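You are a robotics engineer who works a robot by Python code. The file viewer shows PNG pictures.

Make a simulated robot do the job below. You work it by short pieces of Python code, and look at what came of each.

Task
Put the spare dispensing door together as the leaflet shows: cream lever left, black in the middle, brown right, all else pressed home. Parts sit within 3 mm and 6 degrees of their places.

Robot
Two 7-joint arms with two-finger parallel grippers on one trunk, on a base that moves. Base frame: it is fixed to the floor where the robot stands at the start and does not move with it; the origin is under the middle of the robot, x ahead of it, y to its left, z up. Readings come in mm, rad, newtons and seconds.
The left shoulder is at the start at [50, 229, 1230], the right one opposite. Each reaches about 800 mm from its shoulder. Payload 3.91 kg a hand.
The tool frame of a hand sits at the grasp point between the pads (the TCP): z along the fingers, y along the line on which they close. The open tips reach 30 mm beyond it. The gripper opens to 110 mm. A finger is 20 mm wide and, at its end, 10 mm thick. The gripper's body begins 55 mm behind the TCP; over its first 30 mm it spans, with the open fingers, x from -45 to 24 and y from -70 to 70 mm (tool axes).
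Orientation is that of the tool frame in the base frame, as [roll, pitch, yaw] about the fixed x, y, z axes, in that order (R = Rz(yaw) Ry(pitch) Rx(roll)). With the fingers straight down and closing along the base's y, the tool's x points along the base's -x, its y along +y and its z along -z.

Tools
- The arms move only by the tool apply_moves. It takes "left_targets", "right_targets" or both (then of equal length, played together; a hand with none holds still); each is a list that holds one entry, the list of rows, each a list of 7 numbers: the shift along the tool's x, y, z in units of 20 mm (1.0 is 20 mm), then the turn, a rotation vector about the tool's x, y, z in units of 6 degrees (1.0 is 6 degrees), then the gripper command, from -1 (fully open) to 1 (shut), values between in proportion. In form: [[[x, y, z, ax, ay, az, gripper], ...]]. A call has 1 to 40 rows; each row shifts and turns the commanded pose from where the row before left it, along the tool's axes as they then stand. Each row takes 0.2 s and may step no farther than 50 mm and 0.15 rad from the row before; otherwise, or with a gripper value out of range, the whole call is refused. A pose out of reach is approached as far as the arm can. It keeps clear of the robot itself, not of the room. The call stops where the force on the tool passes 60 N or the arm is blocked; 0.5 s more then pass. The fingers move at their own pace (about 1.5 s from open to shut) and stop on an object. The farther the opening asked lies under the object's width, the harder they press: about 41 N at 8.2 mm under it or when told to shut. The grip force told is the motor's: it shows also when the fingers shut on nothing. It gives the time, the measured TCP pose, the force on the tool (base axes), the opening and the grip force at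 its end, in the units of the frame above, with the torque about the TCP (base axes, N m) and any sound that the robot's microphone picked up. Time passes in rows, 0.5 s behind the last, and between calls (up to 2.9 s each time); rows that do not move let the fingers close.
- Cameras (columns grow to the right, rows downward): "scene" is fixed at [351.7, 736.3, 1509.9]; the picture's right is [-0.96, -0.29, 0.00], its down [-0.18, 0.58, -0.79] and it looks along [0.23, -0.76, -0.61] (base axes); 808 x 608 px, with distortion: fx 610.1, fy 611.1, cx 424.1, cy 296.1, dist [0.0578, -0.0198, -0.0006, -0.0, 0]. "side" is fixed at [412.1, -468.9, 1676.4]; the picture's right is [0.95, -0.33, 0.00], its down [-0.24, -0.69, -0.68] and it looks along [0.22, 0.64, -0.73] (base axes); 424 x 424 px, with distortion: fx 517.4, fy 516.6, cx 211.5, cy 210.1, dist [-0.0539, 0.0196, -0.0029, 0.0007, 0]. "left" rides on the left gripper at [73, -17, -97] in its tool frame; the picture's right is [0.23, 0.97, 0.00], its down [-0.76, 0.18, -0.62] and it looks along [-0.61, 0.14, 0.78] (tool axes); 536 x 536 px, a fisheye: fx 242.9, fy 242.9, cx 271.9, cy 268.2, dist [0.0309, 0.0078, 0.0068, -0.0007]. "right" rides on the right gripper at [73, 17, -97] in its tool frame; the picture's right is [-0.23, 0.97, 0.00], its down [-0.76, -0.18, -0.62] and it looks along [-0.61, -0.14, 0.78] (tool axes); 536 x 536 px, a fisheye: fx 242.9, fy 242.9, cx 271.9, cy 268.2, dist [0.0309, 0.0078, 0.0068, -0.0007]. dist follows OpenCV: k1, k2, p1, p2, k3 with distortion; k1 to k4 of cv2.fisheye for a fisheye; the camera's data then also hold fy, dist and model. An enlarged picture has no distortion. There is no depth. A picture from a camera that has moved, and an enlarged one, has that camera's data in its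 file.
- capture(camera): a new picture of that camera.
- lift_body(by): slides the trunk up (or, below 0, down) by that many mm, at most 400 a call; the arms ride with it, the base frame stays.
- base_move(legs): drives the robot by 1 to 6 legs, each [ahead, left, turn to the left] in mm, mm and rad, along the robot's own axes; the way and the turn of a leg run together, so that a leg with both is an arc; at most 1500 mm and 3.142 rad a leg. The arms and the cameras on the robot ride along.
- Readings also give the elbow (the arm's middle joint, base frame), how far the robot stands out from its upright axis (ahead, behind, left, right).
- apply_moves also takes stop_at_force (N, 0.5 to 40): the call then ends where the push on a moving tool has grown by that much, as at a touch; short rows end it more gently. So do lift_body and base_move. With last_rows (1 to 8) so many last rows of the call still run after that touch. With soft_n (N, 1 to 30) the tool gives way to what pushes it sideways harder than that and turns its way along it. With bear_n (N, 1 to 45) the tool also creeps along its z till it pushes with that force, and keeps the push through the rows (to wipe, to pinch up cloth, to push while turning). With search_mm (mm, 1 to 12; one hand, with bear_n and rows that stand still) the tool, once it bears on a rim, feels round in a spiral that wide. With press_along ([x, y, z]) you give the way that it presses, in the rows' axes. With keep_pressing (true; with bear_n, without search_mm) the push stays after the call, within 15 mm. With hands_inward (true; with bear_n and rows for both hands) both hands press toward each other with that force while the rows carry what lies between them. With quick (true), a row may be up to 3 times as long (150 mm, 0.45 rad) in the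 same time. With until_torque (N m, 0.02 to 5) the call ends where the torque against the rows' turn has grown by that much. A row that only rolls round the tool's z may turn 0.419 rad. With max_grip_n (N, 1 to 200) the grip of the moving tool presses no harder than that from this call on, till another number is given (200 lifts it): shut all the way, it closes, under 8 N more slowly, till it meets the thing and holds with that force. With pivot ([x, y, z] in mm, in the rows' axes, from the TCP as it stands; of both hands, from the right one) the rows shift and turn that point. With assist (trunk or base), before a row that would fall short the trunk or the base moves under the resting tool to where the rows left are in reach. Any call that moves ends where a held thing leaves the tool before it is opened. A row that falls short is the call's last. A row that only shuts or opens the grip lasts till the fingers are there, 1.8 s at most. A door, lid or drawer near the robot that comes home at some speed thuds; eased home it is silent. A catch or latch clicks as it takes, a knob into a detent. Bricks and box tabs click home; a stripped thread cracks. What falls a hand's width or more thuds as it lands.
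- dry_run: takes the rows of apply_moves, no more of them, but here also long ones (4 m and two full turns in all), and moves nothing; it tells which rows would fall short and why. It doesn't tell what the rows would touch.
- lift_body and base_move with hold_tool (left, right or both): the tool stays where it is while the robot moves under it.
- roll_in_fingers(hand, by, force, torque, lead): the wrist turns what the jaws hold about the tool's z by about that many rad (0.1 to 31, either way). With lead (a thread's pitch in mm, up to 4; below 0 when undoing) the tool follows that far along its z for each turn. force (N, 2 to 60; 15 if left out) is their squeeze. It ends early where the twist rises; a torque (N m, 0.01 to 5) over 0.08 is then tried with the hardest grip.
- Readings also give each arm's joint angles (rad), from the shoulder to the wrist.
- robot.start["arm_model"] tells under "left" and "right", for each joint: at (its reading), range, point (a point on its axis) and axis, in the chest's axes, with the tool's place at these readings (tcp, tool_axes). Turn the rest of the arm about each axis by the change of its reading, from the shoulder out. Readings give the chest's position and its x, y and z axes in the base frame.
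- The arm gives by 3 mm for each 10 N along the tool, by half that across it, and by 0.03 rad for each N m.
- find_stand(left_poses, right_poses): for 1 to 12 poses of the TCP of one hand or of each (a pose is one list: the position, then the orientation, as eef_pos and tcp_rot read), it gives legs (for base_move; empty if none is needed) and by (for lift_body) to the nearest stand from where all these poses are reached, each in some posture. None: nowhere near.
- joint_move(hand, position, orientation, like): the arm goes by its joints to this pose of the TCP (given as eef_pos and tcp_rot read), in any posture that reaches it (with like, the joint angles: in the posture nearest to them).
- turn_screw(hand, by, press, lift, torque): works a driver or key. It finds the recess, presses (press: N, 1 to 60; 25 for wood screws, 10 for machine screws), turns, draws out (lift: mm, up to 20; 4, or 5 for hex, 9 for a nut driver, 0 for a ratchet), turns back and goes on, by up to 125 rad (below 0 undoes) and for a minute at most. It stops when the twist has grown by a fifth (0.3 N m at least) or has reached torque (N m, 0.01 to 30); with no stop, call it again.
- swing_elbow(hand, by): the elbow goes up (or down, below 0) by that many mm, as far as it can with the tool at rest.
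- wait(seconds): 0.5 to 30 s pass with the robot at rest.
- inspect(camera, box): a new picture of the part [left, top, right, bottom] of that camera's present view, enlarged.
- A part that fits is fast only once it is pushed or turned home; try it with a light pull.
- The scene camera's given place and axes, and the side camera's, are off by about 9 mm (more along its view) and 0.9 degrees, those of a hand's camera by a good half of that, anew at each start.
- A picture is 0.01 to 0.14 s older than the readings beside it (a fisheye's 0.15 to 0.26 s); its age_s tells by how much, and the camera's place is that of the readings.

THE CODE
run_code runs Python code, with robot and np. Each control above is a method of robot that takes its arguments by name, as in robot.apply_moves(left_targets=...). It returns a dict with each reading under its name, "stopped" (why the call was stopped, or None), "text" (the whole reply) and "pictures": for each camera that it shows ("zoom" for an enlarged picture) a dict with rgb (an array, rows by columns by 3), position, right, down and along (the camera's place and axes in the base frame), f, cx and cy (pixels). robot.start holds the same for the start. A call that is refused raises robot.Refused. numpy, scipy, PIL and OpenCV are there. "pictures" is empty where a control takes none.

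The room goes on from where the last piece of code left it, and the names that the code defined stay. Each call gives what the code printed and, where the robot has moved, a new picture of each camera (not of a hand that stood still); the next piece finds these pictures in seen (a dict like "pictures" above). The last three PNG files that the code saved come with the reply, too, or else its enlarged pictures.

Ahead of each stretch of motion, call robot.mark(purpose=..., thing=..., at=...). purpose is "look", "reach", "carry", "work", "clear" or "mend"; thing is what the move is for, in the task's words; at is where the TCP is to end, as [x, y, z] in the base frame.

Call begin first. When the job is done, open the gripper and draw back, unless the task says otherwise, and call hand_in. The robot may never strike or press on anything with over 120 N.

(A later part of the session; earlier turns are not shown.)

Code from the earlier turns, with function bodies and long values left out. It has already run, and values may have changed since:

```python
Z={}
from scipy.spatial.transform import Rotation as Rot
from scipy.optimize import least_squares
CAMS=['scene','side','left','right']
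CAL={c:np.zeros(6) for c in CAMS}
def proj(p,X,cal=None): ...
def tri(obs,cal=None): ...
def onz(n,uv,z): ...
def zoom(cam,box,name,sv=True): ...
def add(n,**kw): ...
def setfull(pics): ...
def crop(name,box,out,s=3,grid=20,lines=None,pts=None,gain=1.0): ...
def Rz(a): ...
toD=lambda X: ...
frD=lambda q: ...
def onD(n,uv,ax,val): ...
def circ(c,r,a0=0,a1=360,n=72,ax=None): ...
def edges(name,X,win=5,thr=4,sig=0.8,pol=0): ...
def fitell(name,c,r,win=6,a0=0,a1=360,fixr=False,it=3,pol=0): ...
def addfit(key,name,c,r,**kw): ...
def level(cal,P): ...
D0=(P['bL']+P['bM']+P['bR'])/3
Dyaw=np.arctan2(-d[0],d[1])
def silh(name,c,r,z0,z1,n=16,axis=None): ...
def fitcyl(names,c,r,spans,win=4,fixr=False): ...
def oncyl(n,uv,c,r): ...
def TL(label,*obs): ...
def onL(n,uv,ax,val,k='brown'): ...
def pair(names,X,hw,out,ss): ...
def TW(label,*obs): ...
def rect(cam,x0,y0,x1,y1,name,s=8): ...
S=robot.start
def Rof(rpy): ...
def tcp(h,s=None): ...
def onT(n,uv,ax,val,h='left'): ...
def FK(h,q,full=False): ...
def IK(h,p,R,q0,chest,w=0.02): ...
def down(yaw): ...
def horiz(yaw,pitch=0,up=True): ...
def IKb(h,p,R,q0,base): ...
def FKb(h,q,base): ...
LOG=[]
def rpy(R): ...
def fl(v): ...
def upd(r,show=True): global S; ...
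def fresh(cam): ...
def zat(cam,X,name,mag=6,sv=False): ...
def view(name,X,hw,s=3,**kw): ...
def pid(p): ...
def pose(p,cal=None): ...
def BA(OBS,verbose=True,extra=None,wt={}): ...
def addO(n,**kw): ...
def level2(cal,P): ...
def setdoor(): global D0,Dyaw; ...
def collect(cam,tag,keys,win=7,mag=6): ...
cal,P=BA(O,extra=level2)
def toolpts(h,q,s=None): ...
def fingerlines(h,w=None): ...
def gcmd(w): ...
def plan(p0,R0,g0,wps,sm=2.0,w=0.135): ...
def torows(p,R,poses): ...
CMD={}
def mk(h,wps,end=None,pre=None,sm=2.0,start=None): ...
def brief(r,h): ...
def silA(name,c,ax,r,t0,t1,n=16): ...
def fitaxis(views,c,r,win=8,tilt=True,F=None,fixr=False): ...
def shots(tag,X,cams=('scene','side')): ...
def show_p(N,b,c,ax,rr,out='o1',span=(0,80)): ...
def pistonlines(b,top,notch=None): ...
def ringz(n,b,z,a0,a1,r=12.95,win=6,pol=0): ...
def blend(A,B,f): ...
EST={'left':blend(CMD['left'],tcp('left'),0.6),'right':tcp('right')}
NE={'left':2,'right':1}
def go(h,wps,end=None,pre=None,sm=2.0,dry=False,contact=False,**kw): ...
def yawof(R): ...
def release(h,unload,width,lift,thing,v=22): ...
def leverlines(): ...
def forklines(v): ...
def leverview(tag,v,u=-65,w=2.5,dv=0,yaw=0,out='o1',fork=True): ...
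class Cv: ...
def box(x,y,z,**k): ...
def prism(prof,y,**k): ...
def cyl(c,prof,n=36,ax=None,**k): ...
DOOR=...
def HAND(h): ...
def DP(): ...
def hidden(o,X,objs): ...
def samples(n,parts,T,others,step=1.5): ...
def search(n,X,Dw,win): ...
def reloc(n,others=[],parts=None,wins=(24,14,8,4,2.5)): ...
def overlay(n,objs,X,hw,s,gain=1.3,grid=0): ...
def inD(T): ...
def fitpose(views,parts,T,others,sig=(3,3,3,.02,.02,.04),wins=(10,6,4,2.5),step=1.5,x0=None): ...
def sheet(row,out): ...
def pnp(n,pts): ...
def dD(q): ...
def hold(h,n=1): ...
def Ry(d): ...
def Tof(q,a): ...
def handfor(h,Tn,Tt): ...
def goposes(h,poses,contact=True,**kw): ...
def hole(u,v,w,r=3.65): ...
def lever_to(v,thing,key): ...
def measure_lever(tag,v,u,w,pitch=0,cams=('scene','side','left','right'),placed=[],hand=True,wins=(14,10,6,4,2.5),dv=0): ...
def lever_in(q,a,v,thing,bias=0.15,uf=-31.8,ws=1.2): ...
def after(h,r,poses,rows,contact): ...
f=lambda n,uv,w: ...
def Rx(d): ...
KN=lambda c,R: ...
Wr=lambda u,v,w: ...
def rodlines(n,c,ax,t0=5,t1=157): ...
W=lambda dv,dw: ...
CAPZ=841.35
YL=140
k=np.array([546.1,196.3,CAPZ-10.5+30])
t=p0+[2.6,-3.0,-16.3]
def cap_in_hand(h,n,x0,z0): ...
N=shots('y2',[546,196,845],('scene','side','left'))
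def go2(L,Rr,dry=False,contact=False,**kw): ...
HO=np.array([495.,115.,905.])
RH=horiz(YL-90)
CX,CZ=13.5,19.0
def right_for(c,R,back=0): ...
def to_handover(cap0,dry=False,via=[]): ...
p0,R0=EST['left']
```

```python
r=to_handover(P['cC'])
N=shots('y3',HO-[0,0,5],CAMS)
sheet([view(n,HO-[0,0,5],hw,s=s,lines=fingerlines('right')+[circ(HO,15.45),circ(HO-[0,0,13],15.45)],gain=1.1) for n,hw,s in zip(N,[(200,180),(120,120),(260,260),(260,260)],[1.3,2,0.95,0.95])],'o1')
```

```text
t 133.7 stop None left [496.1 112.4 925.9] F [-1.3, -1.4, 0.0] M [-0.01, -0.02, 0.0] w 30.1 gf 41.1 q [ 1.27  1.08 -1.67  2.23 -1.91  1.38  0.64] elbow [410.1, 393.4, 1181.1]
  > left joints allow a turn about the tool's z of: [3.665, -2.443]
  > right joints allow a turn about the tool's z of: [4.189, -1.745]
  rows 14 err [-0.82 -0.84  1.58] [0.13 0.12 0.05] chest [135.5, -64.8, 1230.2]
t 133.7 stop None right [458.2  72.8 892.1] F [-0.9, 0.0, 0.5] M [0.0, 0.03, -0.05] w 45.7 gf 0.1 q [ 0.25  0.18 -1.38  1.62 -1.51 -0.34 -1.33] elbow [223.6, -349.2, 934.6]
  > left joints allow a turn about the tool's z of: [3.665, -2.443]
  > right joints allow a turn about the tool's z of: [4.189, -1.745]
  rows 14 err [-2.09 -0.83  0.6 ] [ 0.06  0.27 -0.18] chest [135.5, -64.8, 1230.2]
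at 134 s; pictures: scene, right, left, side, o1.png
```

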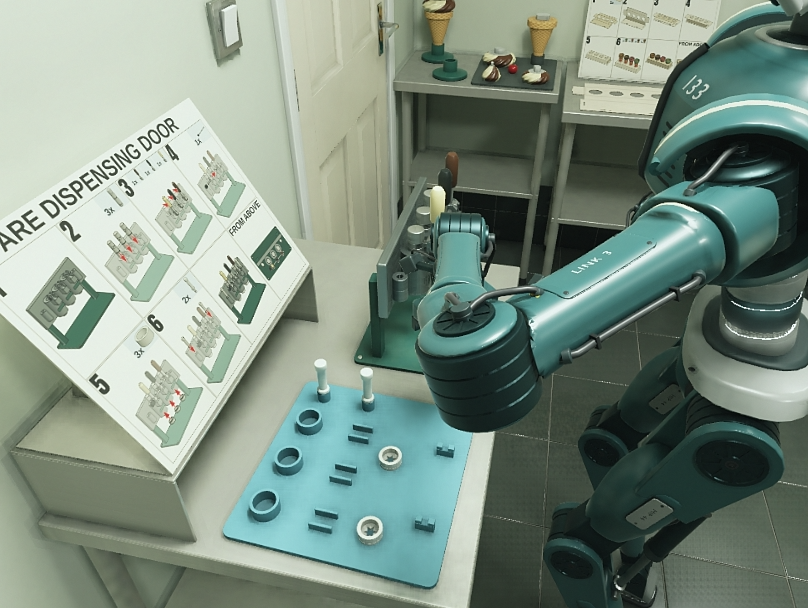

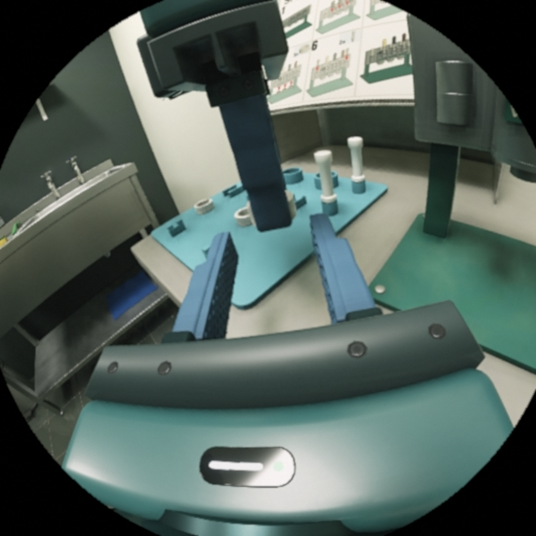

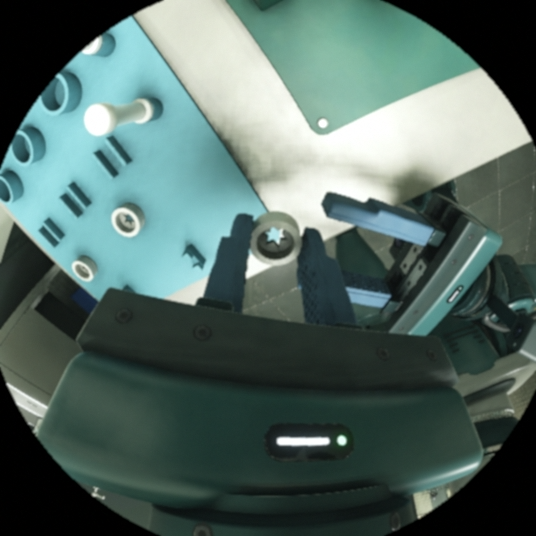

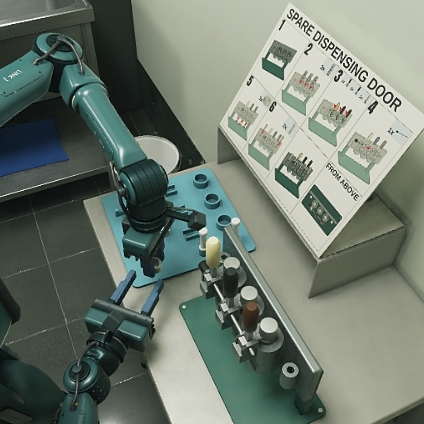

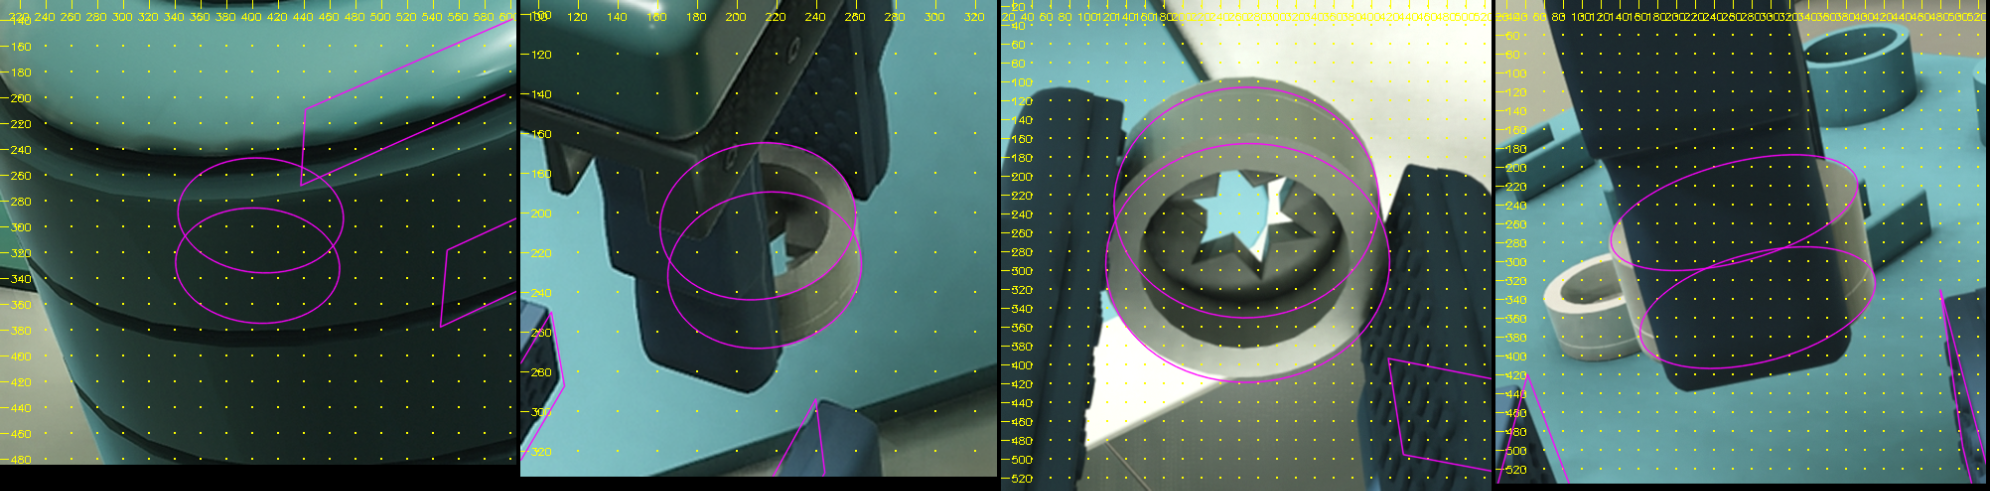

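```python
t=right_for(HO+[0,0,0.6],RH)
robot.mark(purpose='reach',thing='cap',at=fl(t))
r=go('right',[(t,RH,None,12)],end=[0],sm=1.5,contact=True)
print(r['left_force'],r['left_gripper_width'])
N=shots('y4',HO-[0,0,5],CAMS[1:])
sheet([view(n,HO-[0,0,5],hw,s=s,lines=fingerlines('right')+[circ(HO,15.45)],gain=1.1,grid=0) for n,hw,s in zip(N,[(120,120),(260,260),(260,260)],[2.4,1.1,1.1])],'o1')
```

```text
t 135.7 stop None right [482.8  99.5 892.1] F [2.3, -1.5, -0.1] M [-0.02, 0.02, -0.03] w 29.3 gf 41.0 q [ 0.29  0.08 -1.36  1.5  -1.52 -0.32 -1.31] elbow [240.3, -316.6, 936.8]
  > right joints allow a turn about the tool's z of: [4.189, -1.745]
  rows 6 err [ 0.01 -0.95 -0.  ] [ 0.06  0.27 -0.12] chest [135.5, -64.8, 1230.2]
[-1.6, 1.8, -0.8] 30.1
at 136 s; pictures: scene, right, side, o1.png
```

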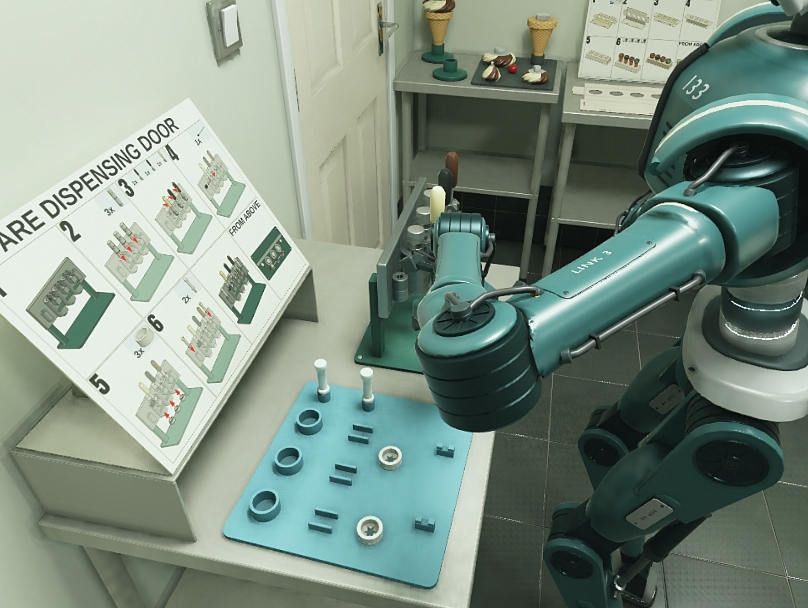

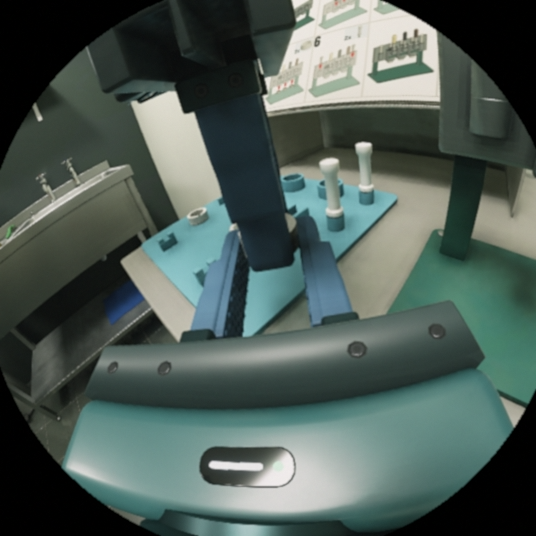

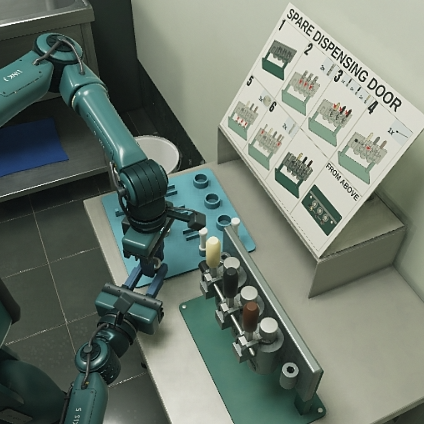

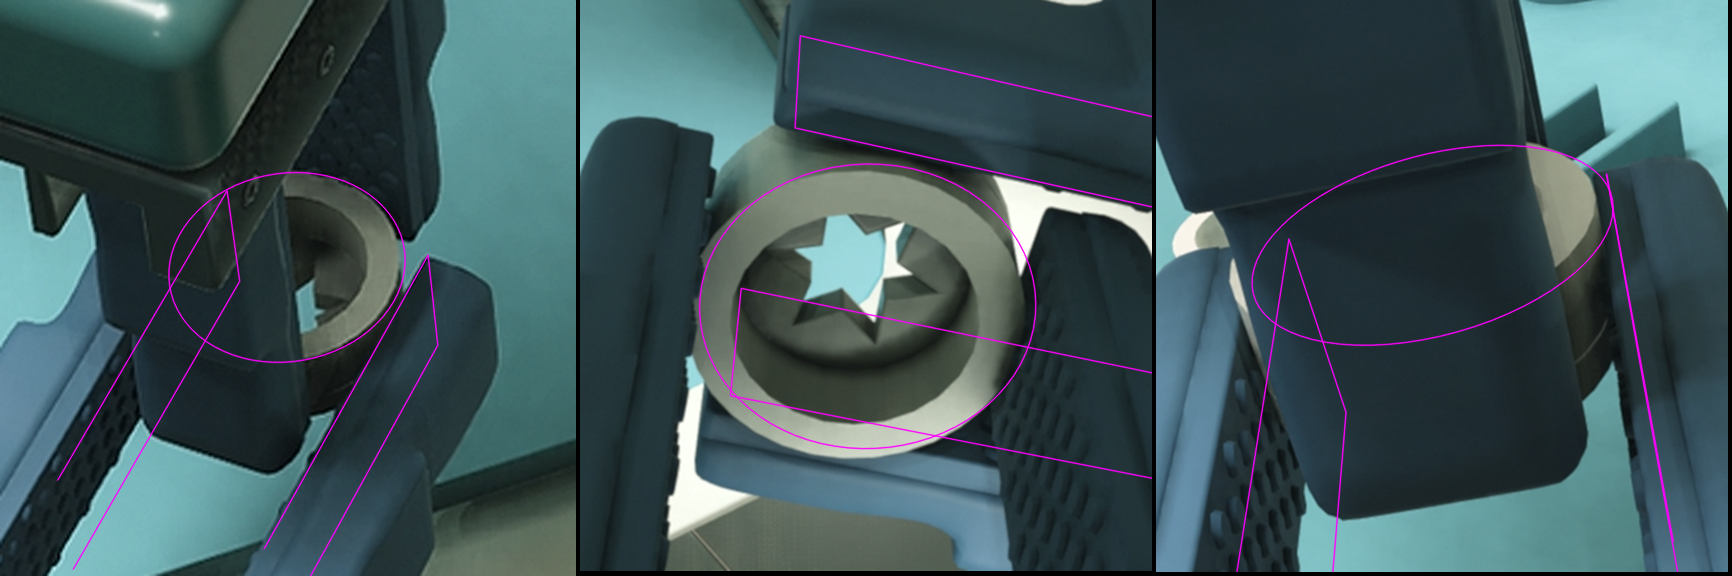

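```python
r=release('left',[0,0,0],43,[0,0,36],'cap',v=18)
RS=horiz(20)
def cap_under(v,gap=6):
    c=frD([0,v,-85-gap]); robot.mark(purpose='carry',thing='cap',at=fl(right_for(frD([0,v,-76]),RS)))
    return go('right',[(right_for(frD([-45,v+8,-85-gap-4]),RS),RS,None,34),(right_for(c,RS),None,None,14)],end=[0,0])
r=cap_under(60)
zat('right',frD([0,60,-85]),'z1_right'); zat('right',frD([-10,60,-50]),'z1w_right',mag=2.5)
crop('z1_right',[0,0,536,536],'o1',s=2,gain=1.5,lines=[circ(frD([0,60,-75]),25),circ(frD([0,60,-84]),11),circ(frD([0,60,-91]),15.45),circ(frD([0,60,-91]),11.3)])
```

```text
t 137.4 stop None left [497.4 113.2 960.9] F [0.1, 0.1, 0.3] M [0.0, 0.05, -0.01] w 42.9 gf 0.1 q [ 1.33  1.1  -1.61  2.27 -1.83  1.46  0.64] elbow [410.9, 396.1, 1193.9]
  > left joints allow a turn about the tool's z of: [3.665, -2.269]
  rows 5 err [0.69 0.17 0.19] [ 0.49 -0.16 -0.08] chest [135.4, -64.7, 1230.2]
t 140.0 stop None right [577.1 -29.7 895.3] F [-0.1, -0.1, 0.9] M [0.0, 0.0, -0.01] w 29.3 gf 40.8 q [ 0.21  0.13 -1.11  1.53 -1.41 -0.59 -1.47] elbow [221.5, -331.0, 932.7]
  > right joints allow a turn about the tool's z of: [1.745, -1.571]
  rows 12 err [-1.29 -1.51 -0.49] [-0.01 -0.01  0.14] chest [135.4, -64.8, 1230.2]
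at 140 s; pictures: scene, right, left, side, o1.png
```

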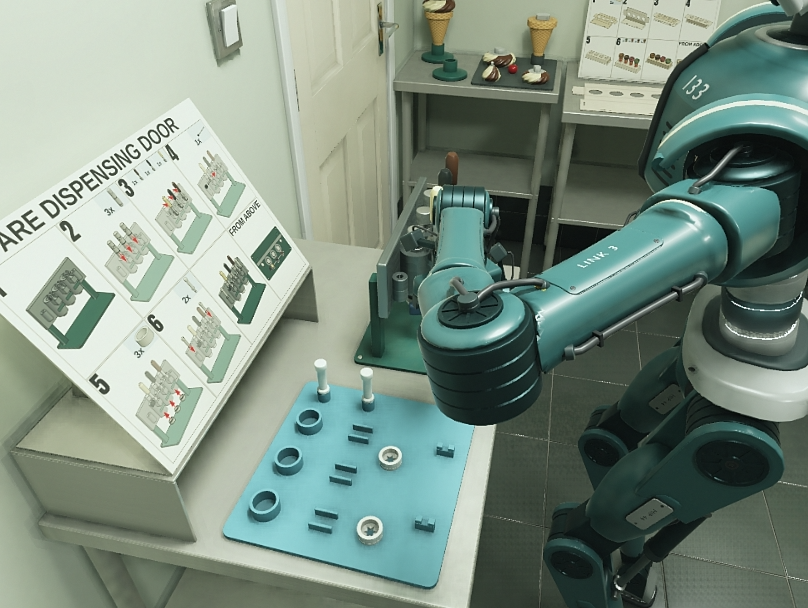

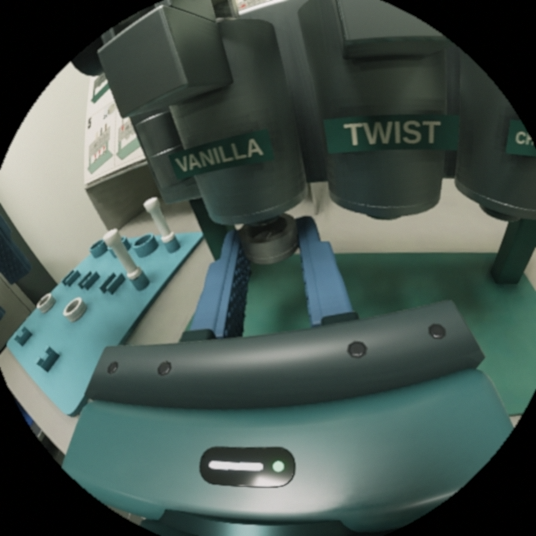

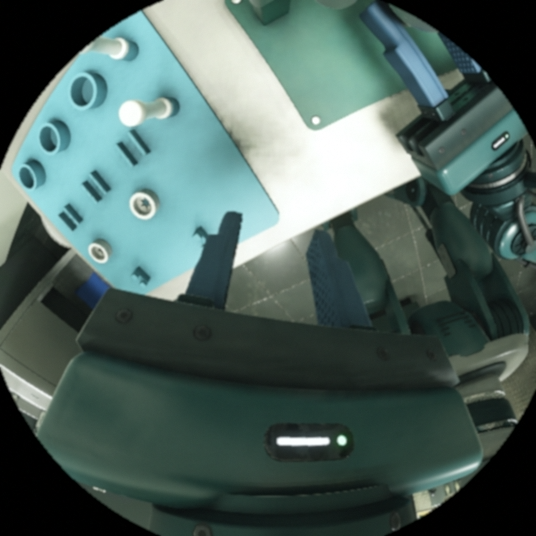

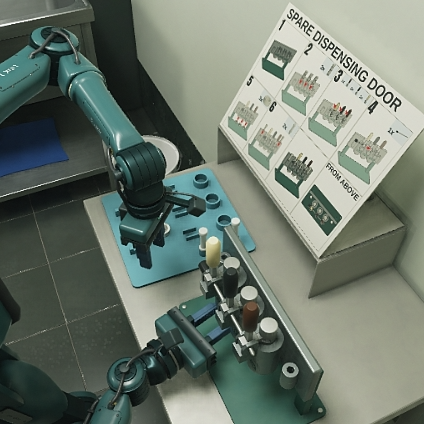

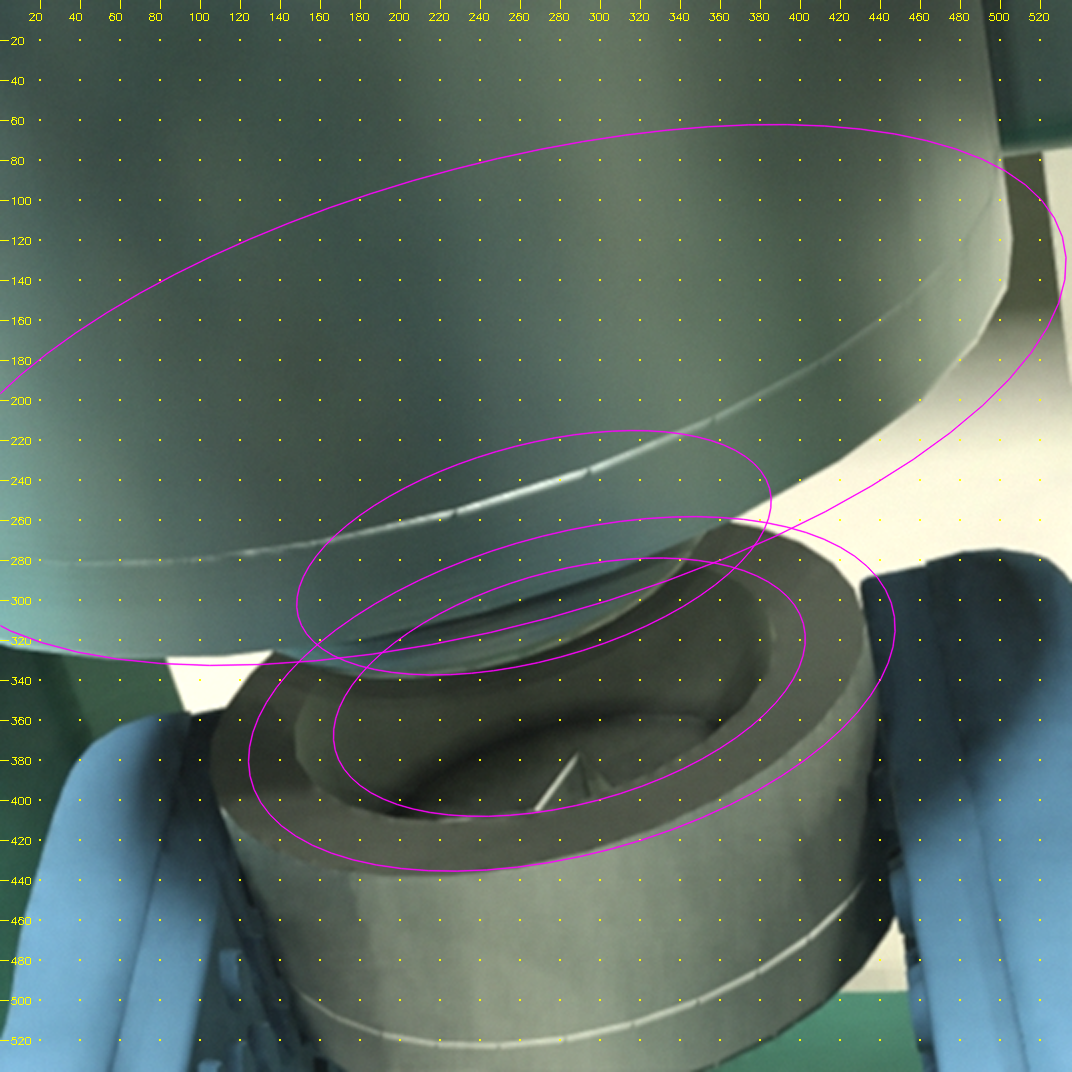

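```python
def reloc2(names,others=[],wins=(24,14,8,4,2.5),parts=None):
    p=Z[names[0]]; pose(p); CAL.pop(p['_id'],None)
    T=fitpose(names,DOOR if parts is None else parts,DP(),others,sig=(3,3,3,.006,.006,.006),wins=wins,step=2)
    o,R=pose(p); G=DP()[1]@T[1].T; o2=G@(o-T[0])+D0; R2=G@R
    CAL[p['_id']]=np.r_[p['_R'].T@(o2-np.array(p['position'])),Rot.from_matrix(p['_R'].T@R2).as_rotvec()]-CAL[p['cam']]
    print('  reloc door seemed at',(T[0]-D0)@Rz(Dyaw),np.degrees(Rot.from_matrix(DP()[1].T@T[1]).as_rotvec()))
def capfit(n,c0,others,wins=(30,18,10,5,3)):
    body=[cyl([0,0,0],[(0,15.5),(-13,15.5)],draw=False)]
    a=np.radians(np.arange(0,360,4)); e=np.c_[np.cos(a),np.sin(a),0*a]; tg=np.c_[-np.sin(a),np.cos(a),0*a]
    x=np.zeros(5); TT=lambda x:(c0+x[:3],Rot.from_rotvec([x[3],x[4],0]).as_matrix())
    Q0=np.vstack([e*15.5,e*11.35,e*15.5+[0,0,-13]]); D0_=np.vstack([tg]*3); o,_=pose(Z[n])
    for win in wins:
        p,R=TT(x); X=Q0@R.T+p; k=~hidden(o,X,[(body,(p,R))]+others); uv=proj(Z[n],X); k&=(uv>4).all(1)&(uv<531).all(1)
        ok,E,Nn=search(n,X[k],D0_[k]@R.T,win); Q=Q0[k][ok];E=E[ok];Nn=Nn[ok]; fs=max(win/4,.8)
        res=lambda x:((proj(Z[n],Q@TT(x)[1].T+TT(x)[0])-E)*Nn).sum(1)
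        f=lambda x:np.r_[np.sign(res(x))*np.sqrt(np.log1p((res(x)/fs)**2))/2,x/np.array([3,3,3,.02,.02])]
        x=least_squares(f,x,x_scale=[1,1,1,.02,.02]).x
    print('  capfit',len(Q),round(float(np.median(np.abs(res(x)))),2)); return TT(x)
CAPM=[cyl([0,0,0],[(0,15.5),(-13,15.5)])]
CAPS=[]
def measure_cap(tag,v,w=-91):
    zat('right',frD([0,v,w-1]),tag+'_right',mag=5); zat('right',frD([-10,v-(10 if v>-60 else -10),-55]),tag+'w_right',mag=2.5)
    hd=[(HAND('right'),tcp('right'))]+CAPS; c0=toolpts('right',[CX,0,CZ])
    reloc2([tag+'_right',tag+'w_right'],hd+[(CAPM,(c0,np.eye(3)))])
    T=capfit(tag+'_right',frD([0,v,w]),[(DOOR,DP())]+hd); q=toD(T[0]); a=np.degrees(Rot.from_matrix(T[1]).as_rotvec())@Rz(Dyaw); print('CAP',q-[0,v,0],a)
    sheet([overlay(tag+s_,[(DOOR,DP()),(CAPM,T)]+hd,frD([0,v,-85]),(536,536),1.7,1.5) for s_ in('_right','w_right')],'o1'); return q,a
q,a=measure_cap('z2',60)
```

```text
pose fit [('z2_right', 41, 0.35), ('z2w_right', 254, 0.58)]
  reloc door seemed at [-1.32  1.73  1.18] [ 0.03 -0.16  0.33]
  capfit 161 0.29
CAP [  0.04  -0.61 -91.37] [0.38 0.04 0.  ]
at 140 s; pictures: o1.png
```

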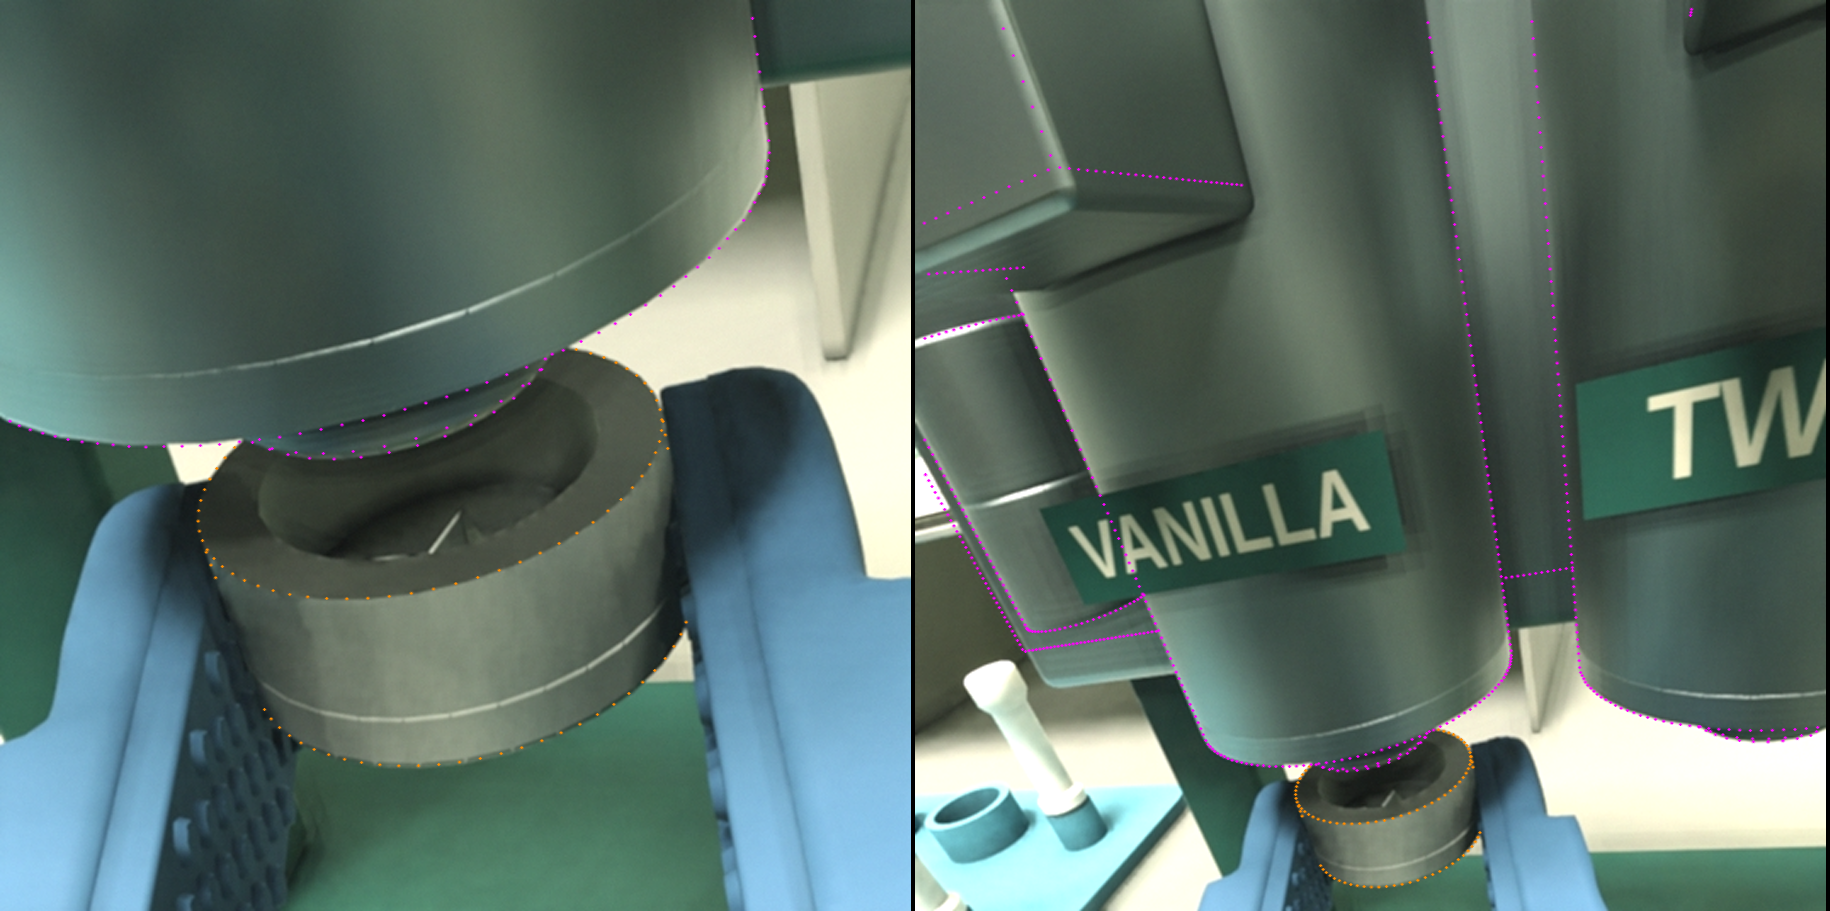

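```python
p0,R0=EST['right']; d=dD([-q[0],-(q[1]-60),0])
robot.mark(purpose='work',thing='cap',at=fl(p0+d+[0,0,-76-q[2]]))
r=go('right',[(p0+d+[0,0,3],None,None,2),(p0+d+[0,0,16],None,None,2.5)],sm=1,stop_at_force=7,contact=True,end=[0])
dz=tcp('right')[0][2]-LOG[-2]['right_eef_pos'][2]; print(dz)
q,a=measure_cap('z3',60,q[2]+dz)
```

```text
t 142.1 stop stopped in row 8 (right hand): the force on the tool changed by as much as was asked; the commanded pose now lies on the row's line, as far along as the tool got right [578.7 -27.8 907.1] F [-0.4, 0.6, -1.4] M [0.01, 0.01, 0.03] w 29.3 gf 41.5 q [ 0.21  0.13 -1.1   1.57 -1.35 -0.58 -1.54] elbow [220.4, -334.8, 930.5]
  > right joints allow a turn about the tool's z of: [1.047, -2.269]
  > stopped in row 8 (right hand): the force on the tool changed by as much as was asked; the commanded pose now lies on the row's line, as far along as the tool got
  rows 9 err [ 0.73  0.16 -4.57] [-0.15  0.05  0.1 ] chest [135.6, -64.7, 1230.3]
11.800000000000068
  pose fit [('z3_right', 35, 0.43), ('z3w_right', 209, 0.43)]
  reloc door seemed at [-0.39  2.32 -0.38] [ 0.18 -1.07  0.79]
  capfit 36 0.38
CAP [ -2.39  -0.29 -79.  ] [0.36 0.57 0.  ]
at 142 s; pictures: scene, right, side, o1.png
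```

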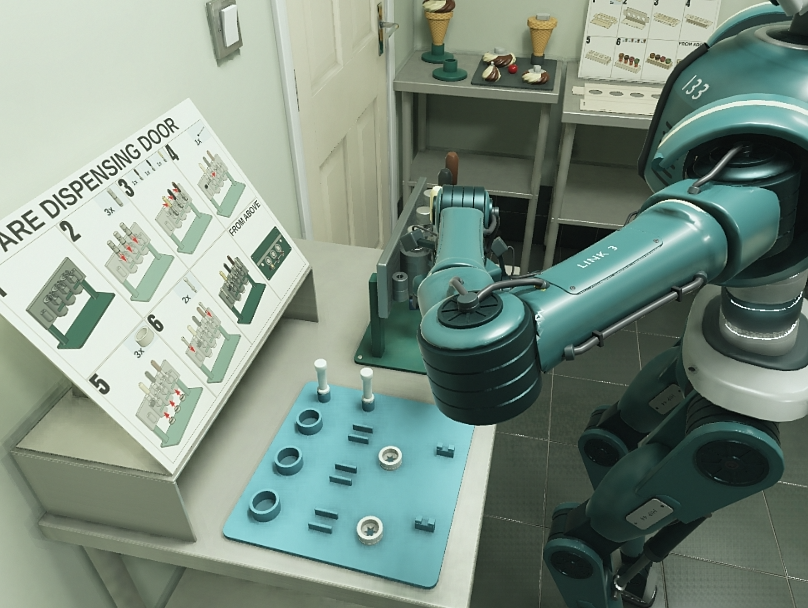

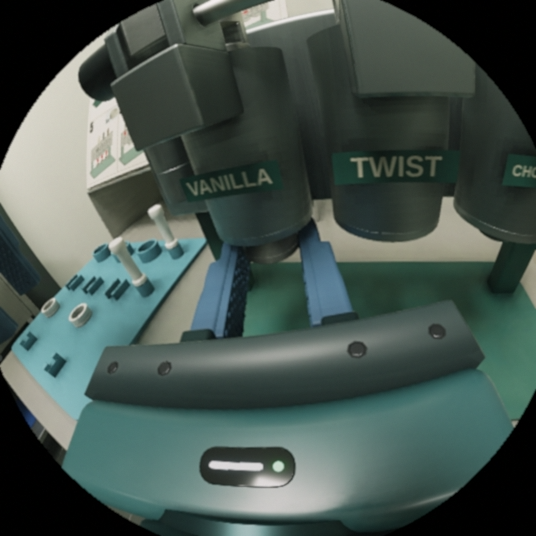

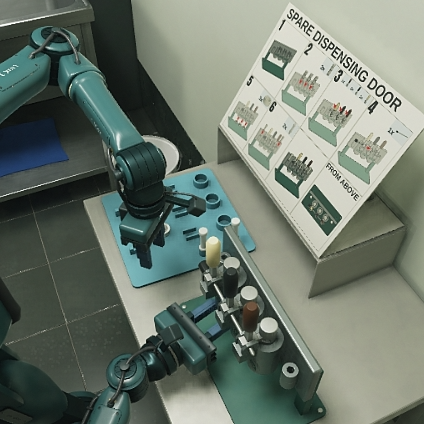

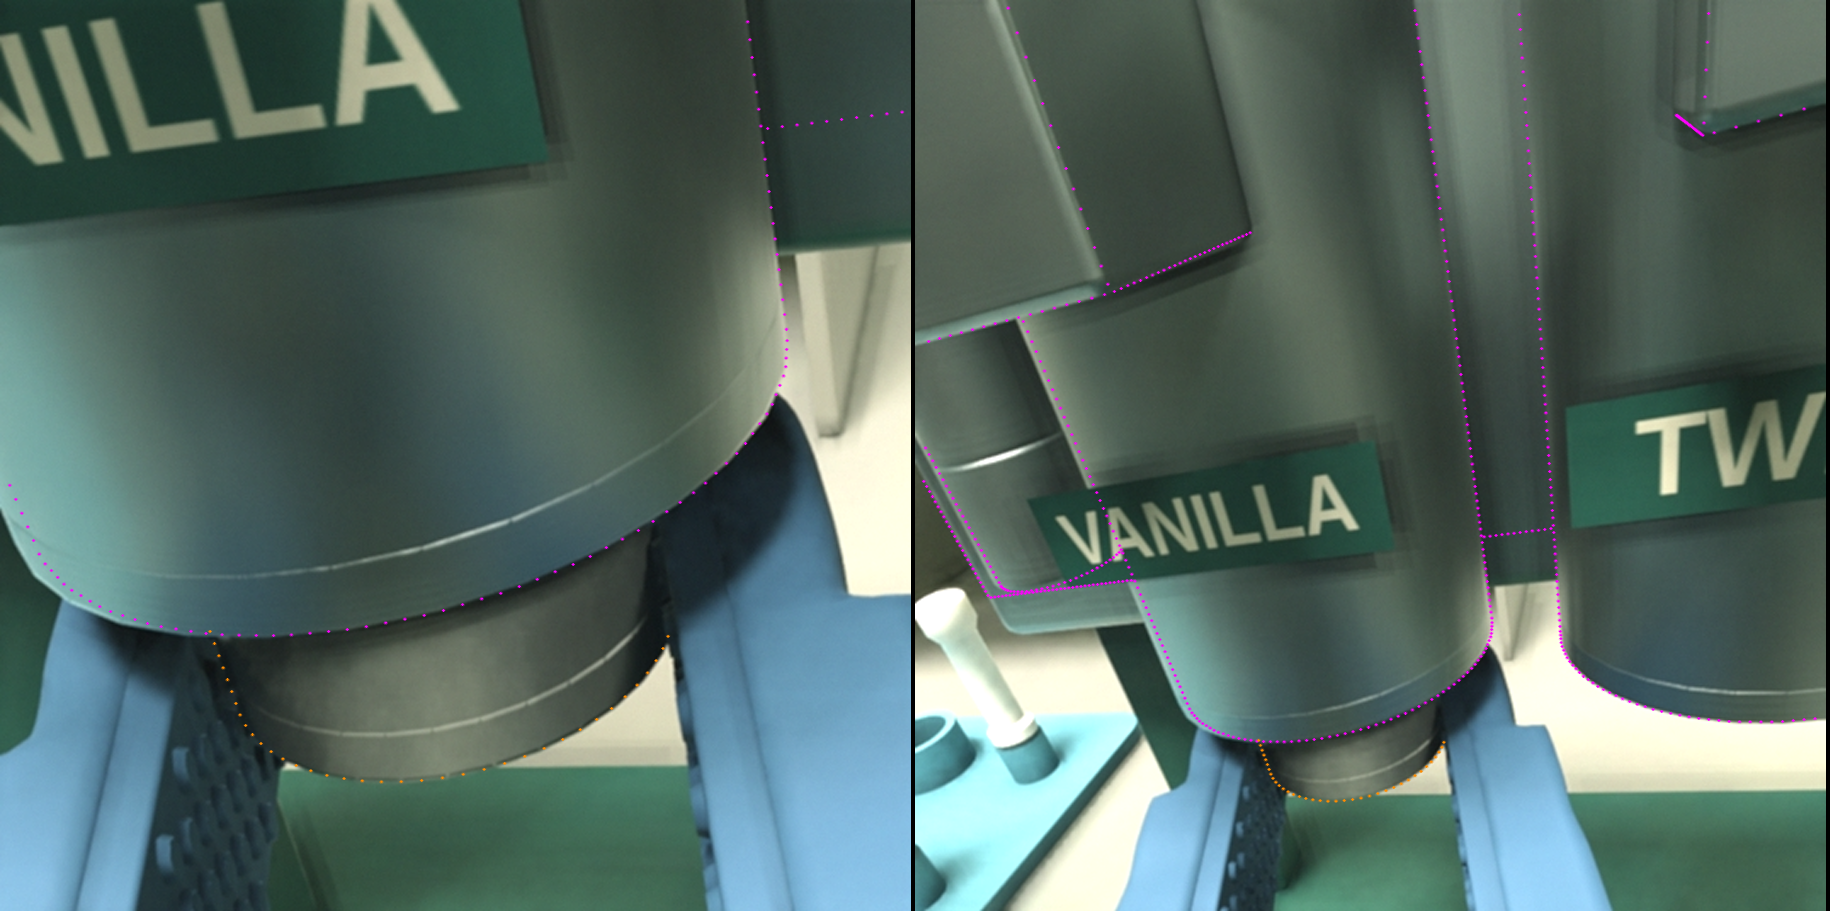

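```python
p0,R0=EST['right']
r=go('right',[(p0+[0,0,16],None,None,2.5)],sm=1,stop_at_force=26,contact=True)
dz=tcp('right')[0][2]-LOG[-2]['right_eef_pos'][2]; print(dz)
DOOR[0]=box([24.6,38.5],[-144,144],[-76,20])
for i,c_ in enumerate(DOOR):
    if abs(c_.V[:,0].min()+50)<1e-6 and abs(c_.V[:,2].min()+20)<1e-6: DOOR[i]=box([-50,-20],[c_.V[:,1].min(),c_.V[:,1].max()],[-21.5,0])
q,a=measure_cap('z4',60,-76.5)
```

```text
t 144.4 stop stopped in row 8 (right hand): the force on the tool changed by as much as was asked; the commanded pose now lies on the row's line, as far along as the tool got right [579.7 -27.5 911.8] F [0.5, 1.7, -10.0] M [-0.1, 0.25, -0.01] w 29.3 gf 40.9 q [ 0.21  0.13 -1.1   1.6  -1.29 -0.58 -1.61] elbow [219.5, -331.8, 932.2]
  > right joints allow a turn about the tool's z of: [0.698, -2.269]
  > heard: snap
  > stopped in row 8 (right hand): the force on the tool changed by as much as was asked; the commanded pose now lies on the row's line, as far along as the tool got
  rows 8 err [  1.    0.3 -11.3] [-0.48  0.55  0.16] chest [135.3, -64.4, 1233.5]
4.699999999999932
  pose fit [('z4_right', 47, 0.35), ('z4w_right', 240, 0.53)]
  reloc door seemed at [-1.38  1.37  0.26] [ 0.07 -0.27  0.23]
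  capfit 35 0.21
CAP [  0.92   0.51 -76.38] [-0.11 -0.14  0.  ]
at 144 s; pictures: scene, right, side, o1.png
```

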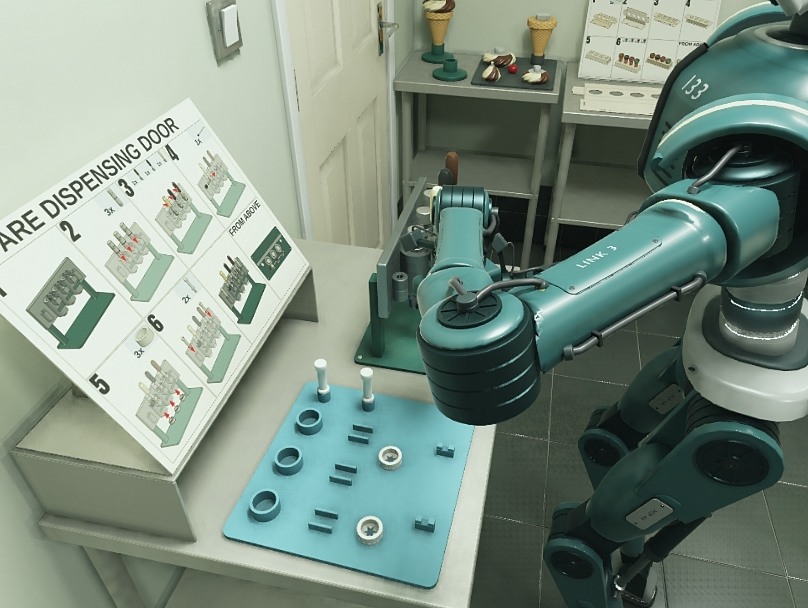

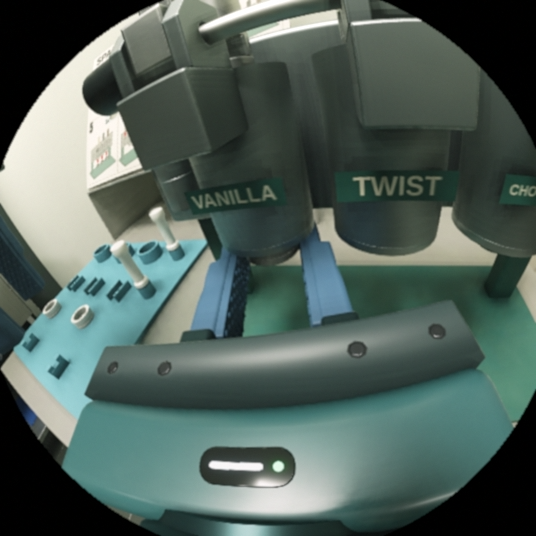

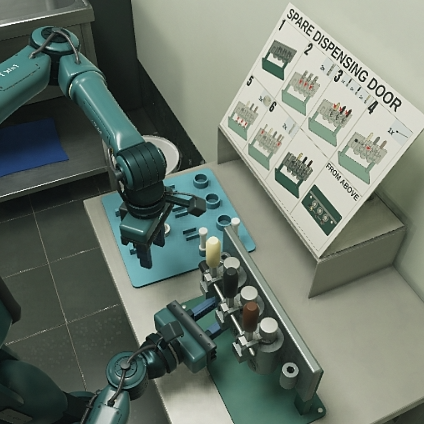

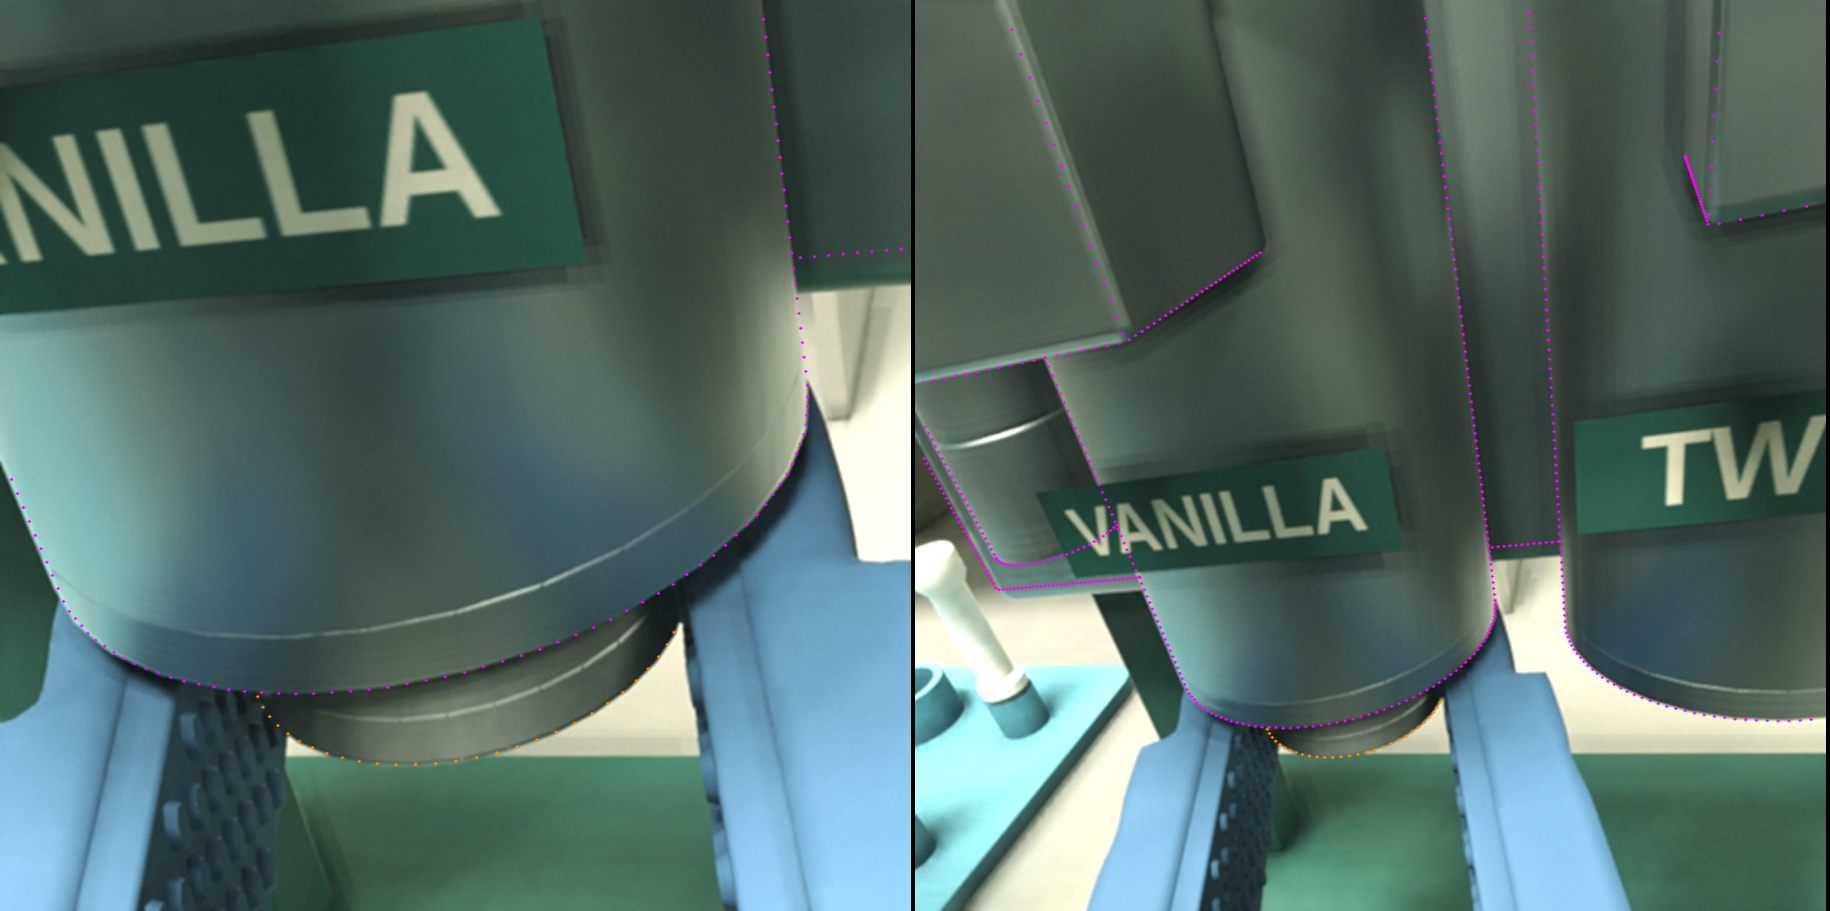

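```python
def cap_release():
    p,R=EST['right']; ex=float(np.clip(-S['right_force'][2]*0.42,0,8)); EST['right']=(p+[0,0,ex],R) if S['stopped'] else (p,R)
    return release('right',[0,0,-ex],42,[-14*R[:,2]+[0,0,-5],-52*R[:,2]+[0,0,-14]],'cap',v=20)
r=cap_release()
CAPS.append(([cyl([0,0,0],[(0,15.5),(-13,15.5)],draw=False)],(frD([0,60,-76]),np.eye(3))))
zat('right',frD([0,60,-85]),'z5_right'); crop('z5_right',[60,100,476,436],'o1',s=2,gain=1.5)
def cap_pick(key):
    k=np.array([P[key][0],P[key][1],CAPZ-10.5+30])
    robot.mark(purpose='reach',thing='cap',at=fl(k))
    return go('left',[(k+[0,0,45],down(YL),43,36),(k,None,None,12)],end=[0])
r=cap_pick('cB')
```

```text
t 146.7 stop None right [528.8 -44.5 893.7] F [0.0, 0.1, 0.0] M [0.03, -0.04, 0.01] w 42.5 gf 0.1 q [ 0.1   0.23 -1.14  1.68 -1.45 -0.63 -1.49] elbow [184.1, -357.7, 929.5]
  > right joints allow a turn about the tool's z of: [0.698, -1.571]
  rows 8 err [-2.05  0.82 -4.1 ] [-0.1  -0.03  0.1 ] chest [135.3, -65.9, 1231.7]
t 149.6 stop None left [545.  246.3 862.3] F [-0.9, 0.0, -0.2] M [-0.01, 0.02, 0.02] w 29.8 gf 41.1 q [ 1.13  1.3  -1.67  1.92 -1.89  1.13  0.14] elbow [353.1, 430.4, 1187.5]
  > left joints allow a turn about the tool's z of: [3.142, -2.793]
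  rows 11 err [ 0.05 -0.16  1.45] [ 0.56 -0.1  -0.05] chest [135.3, -65.9, 1231.7]
at 150 s; pictures: scene, right, left, side, o1.png
```

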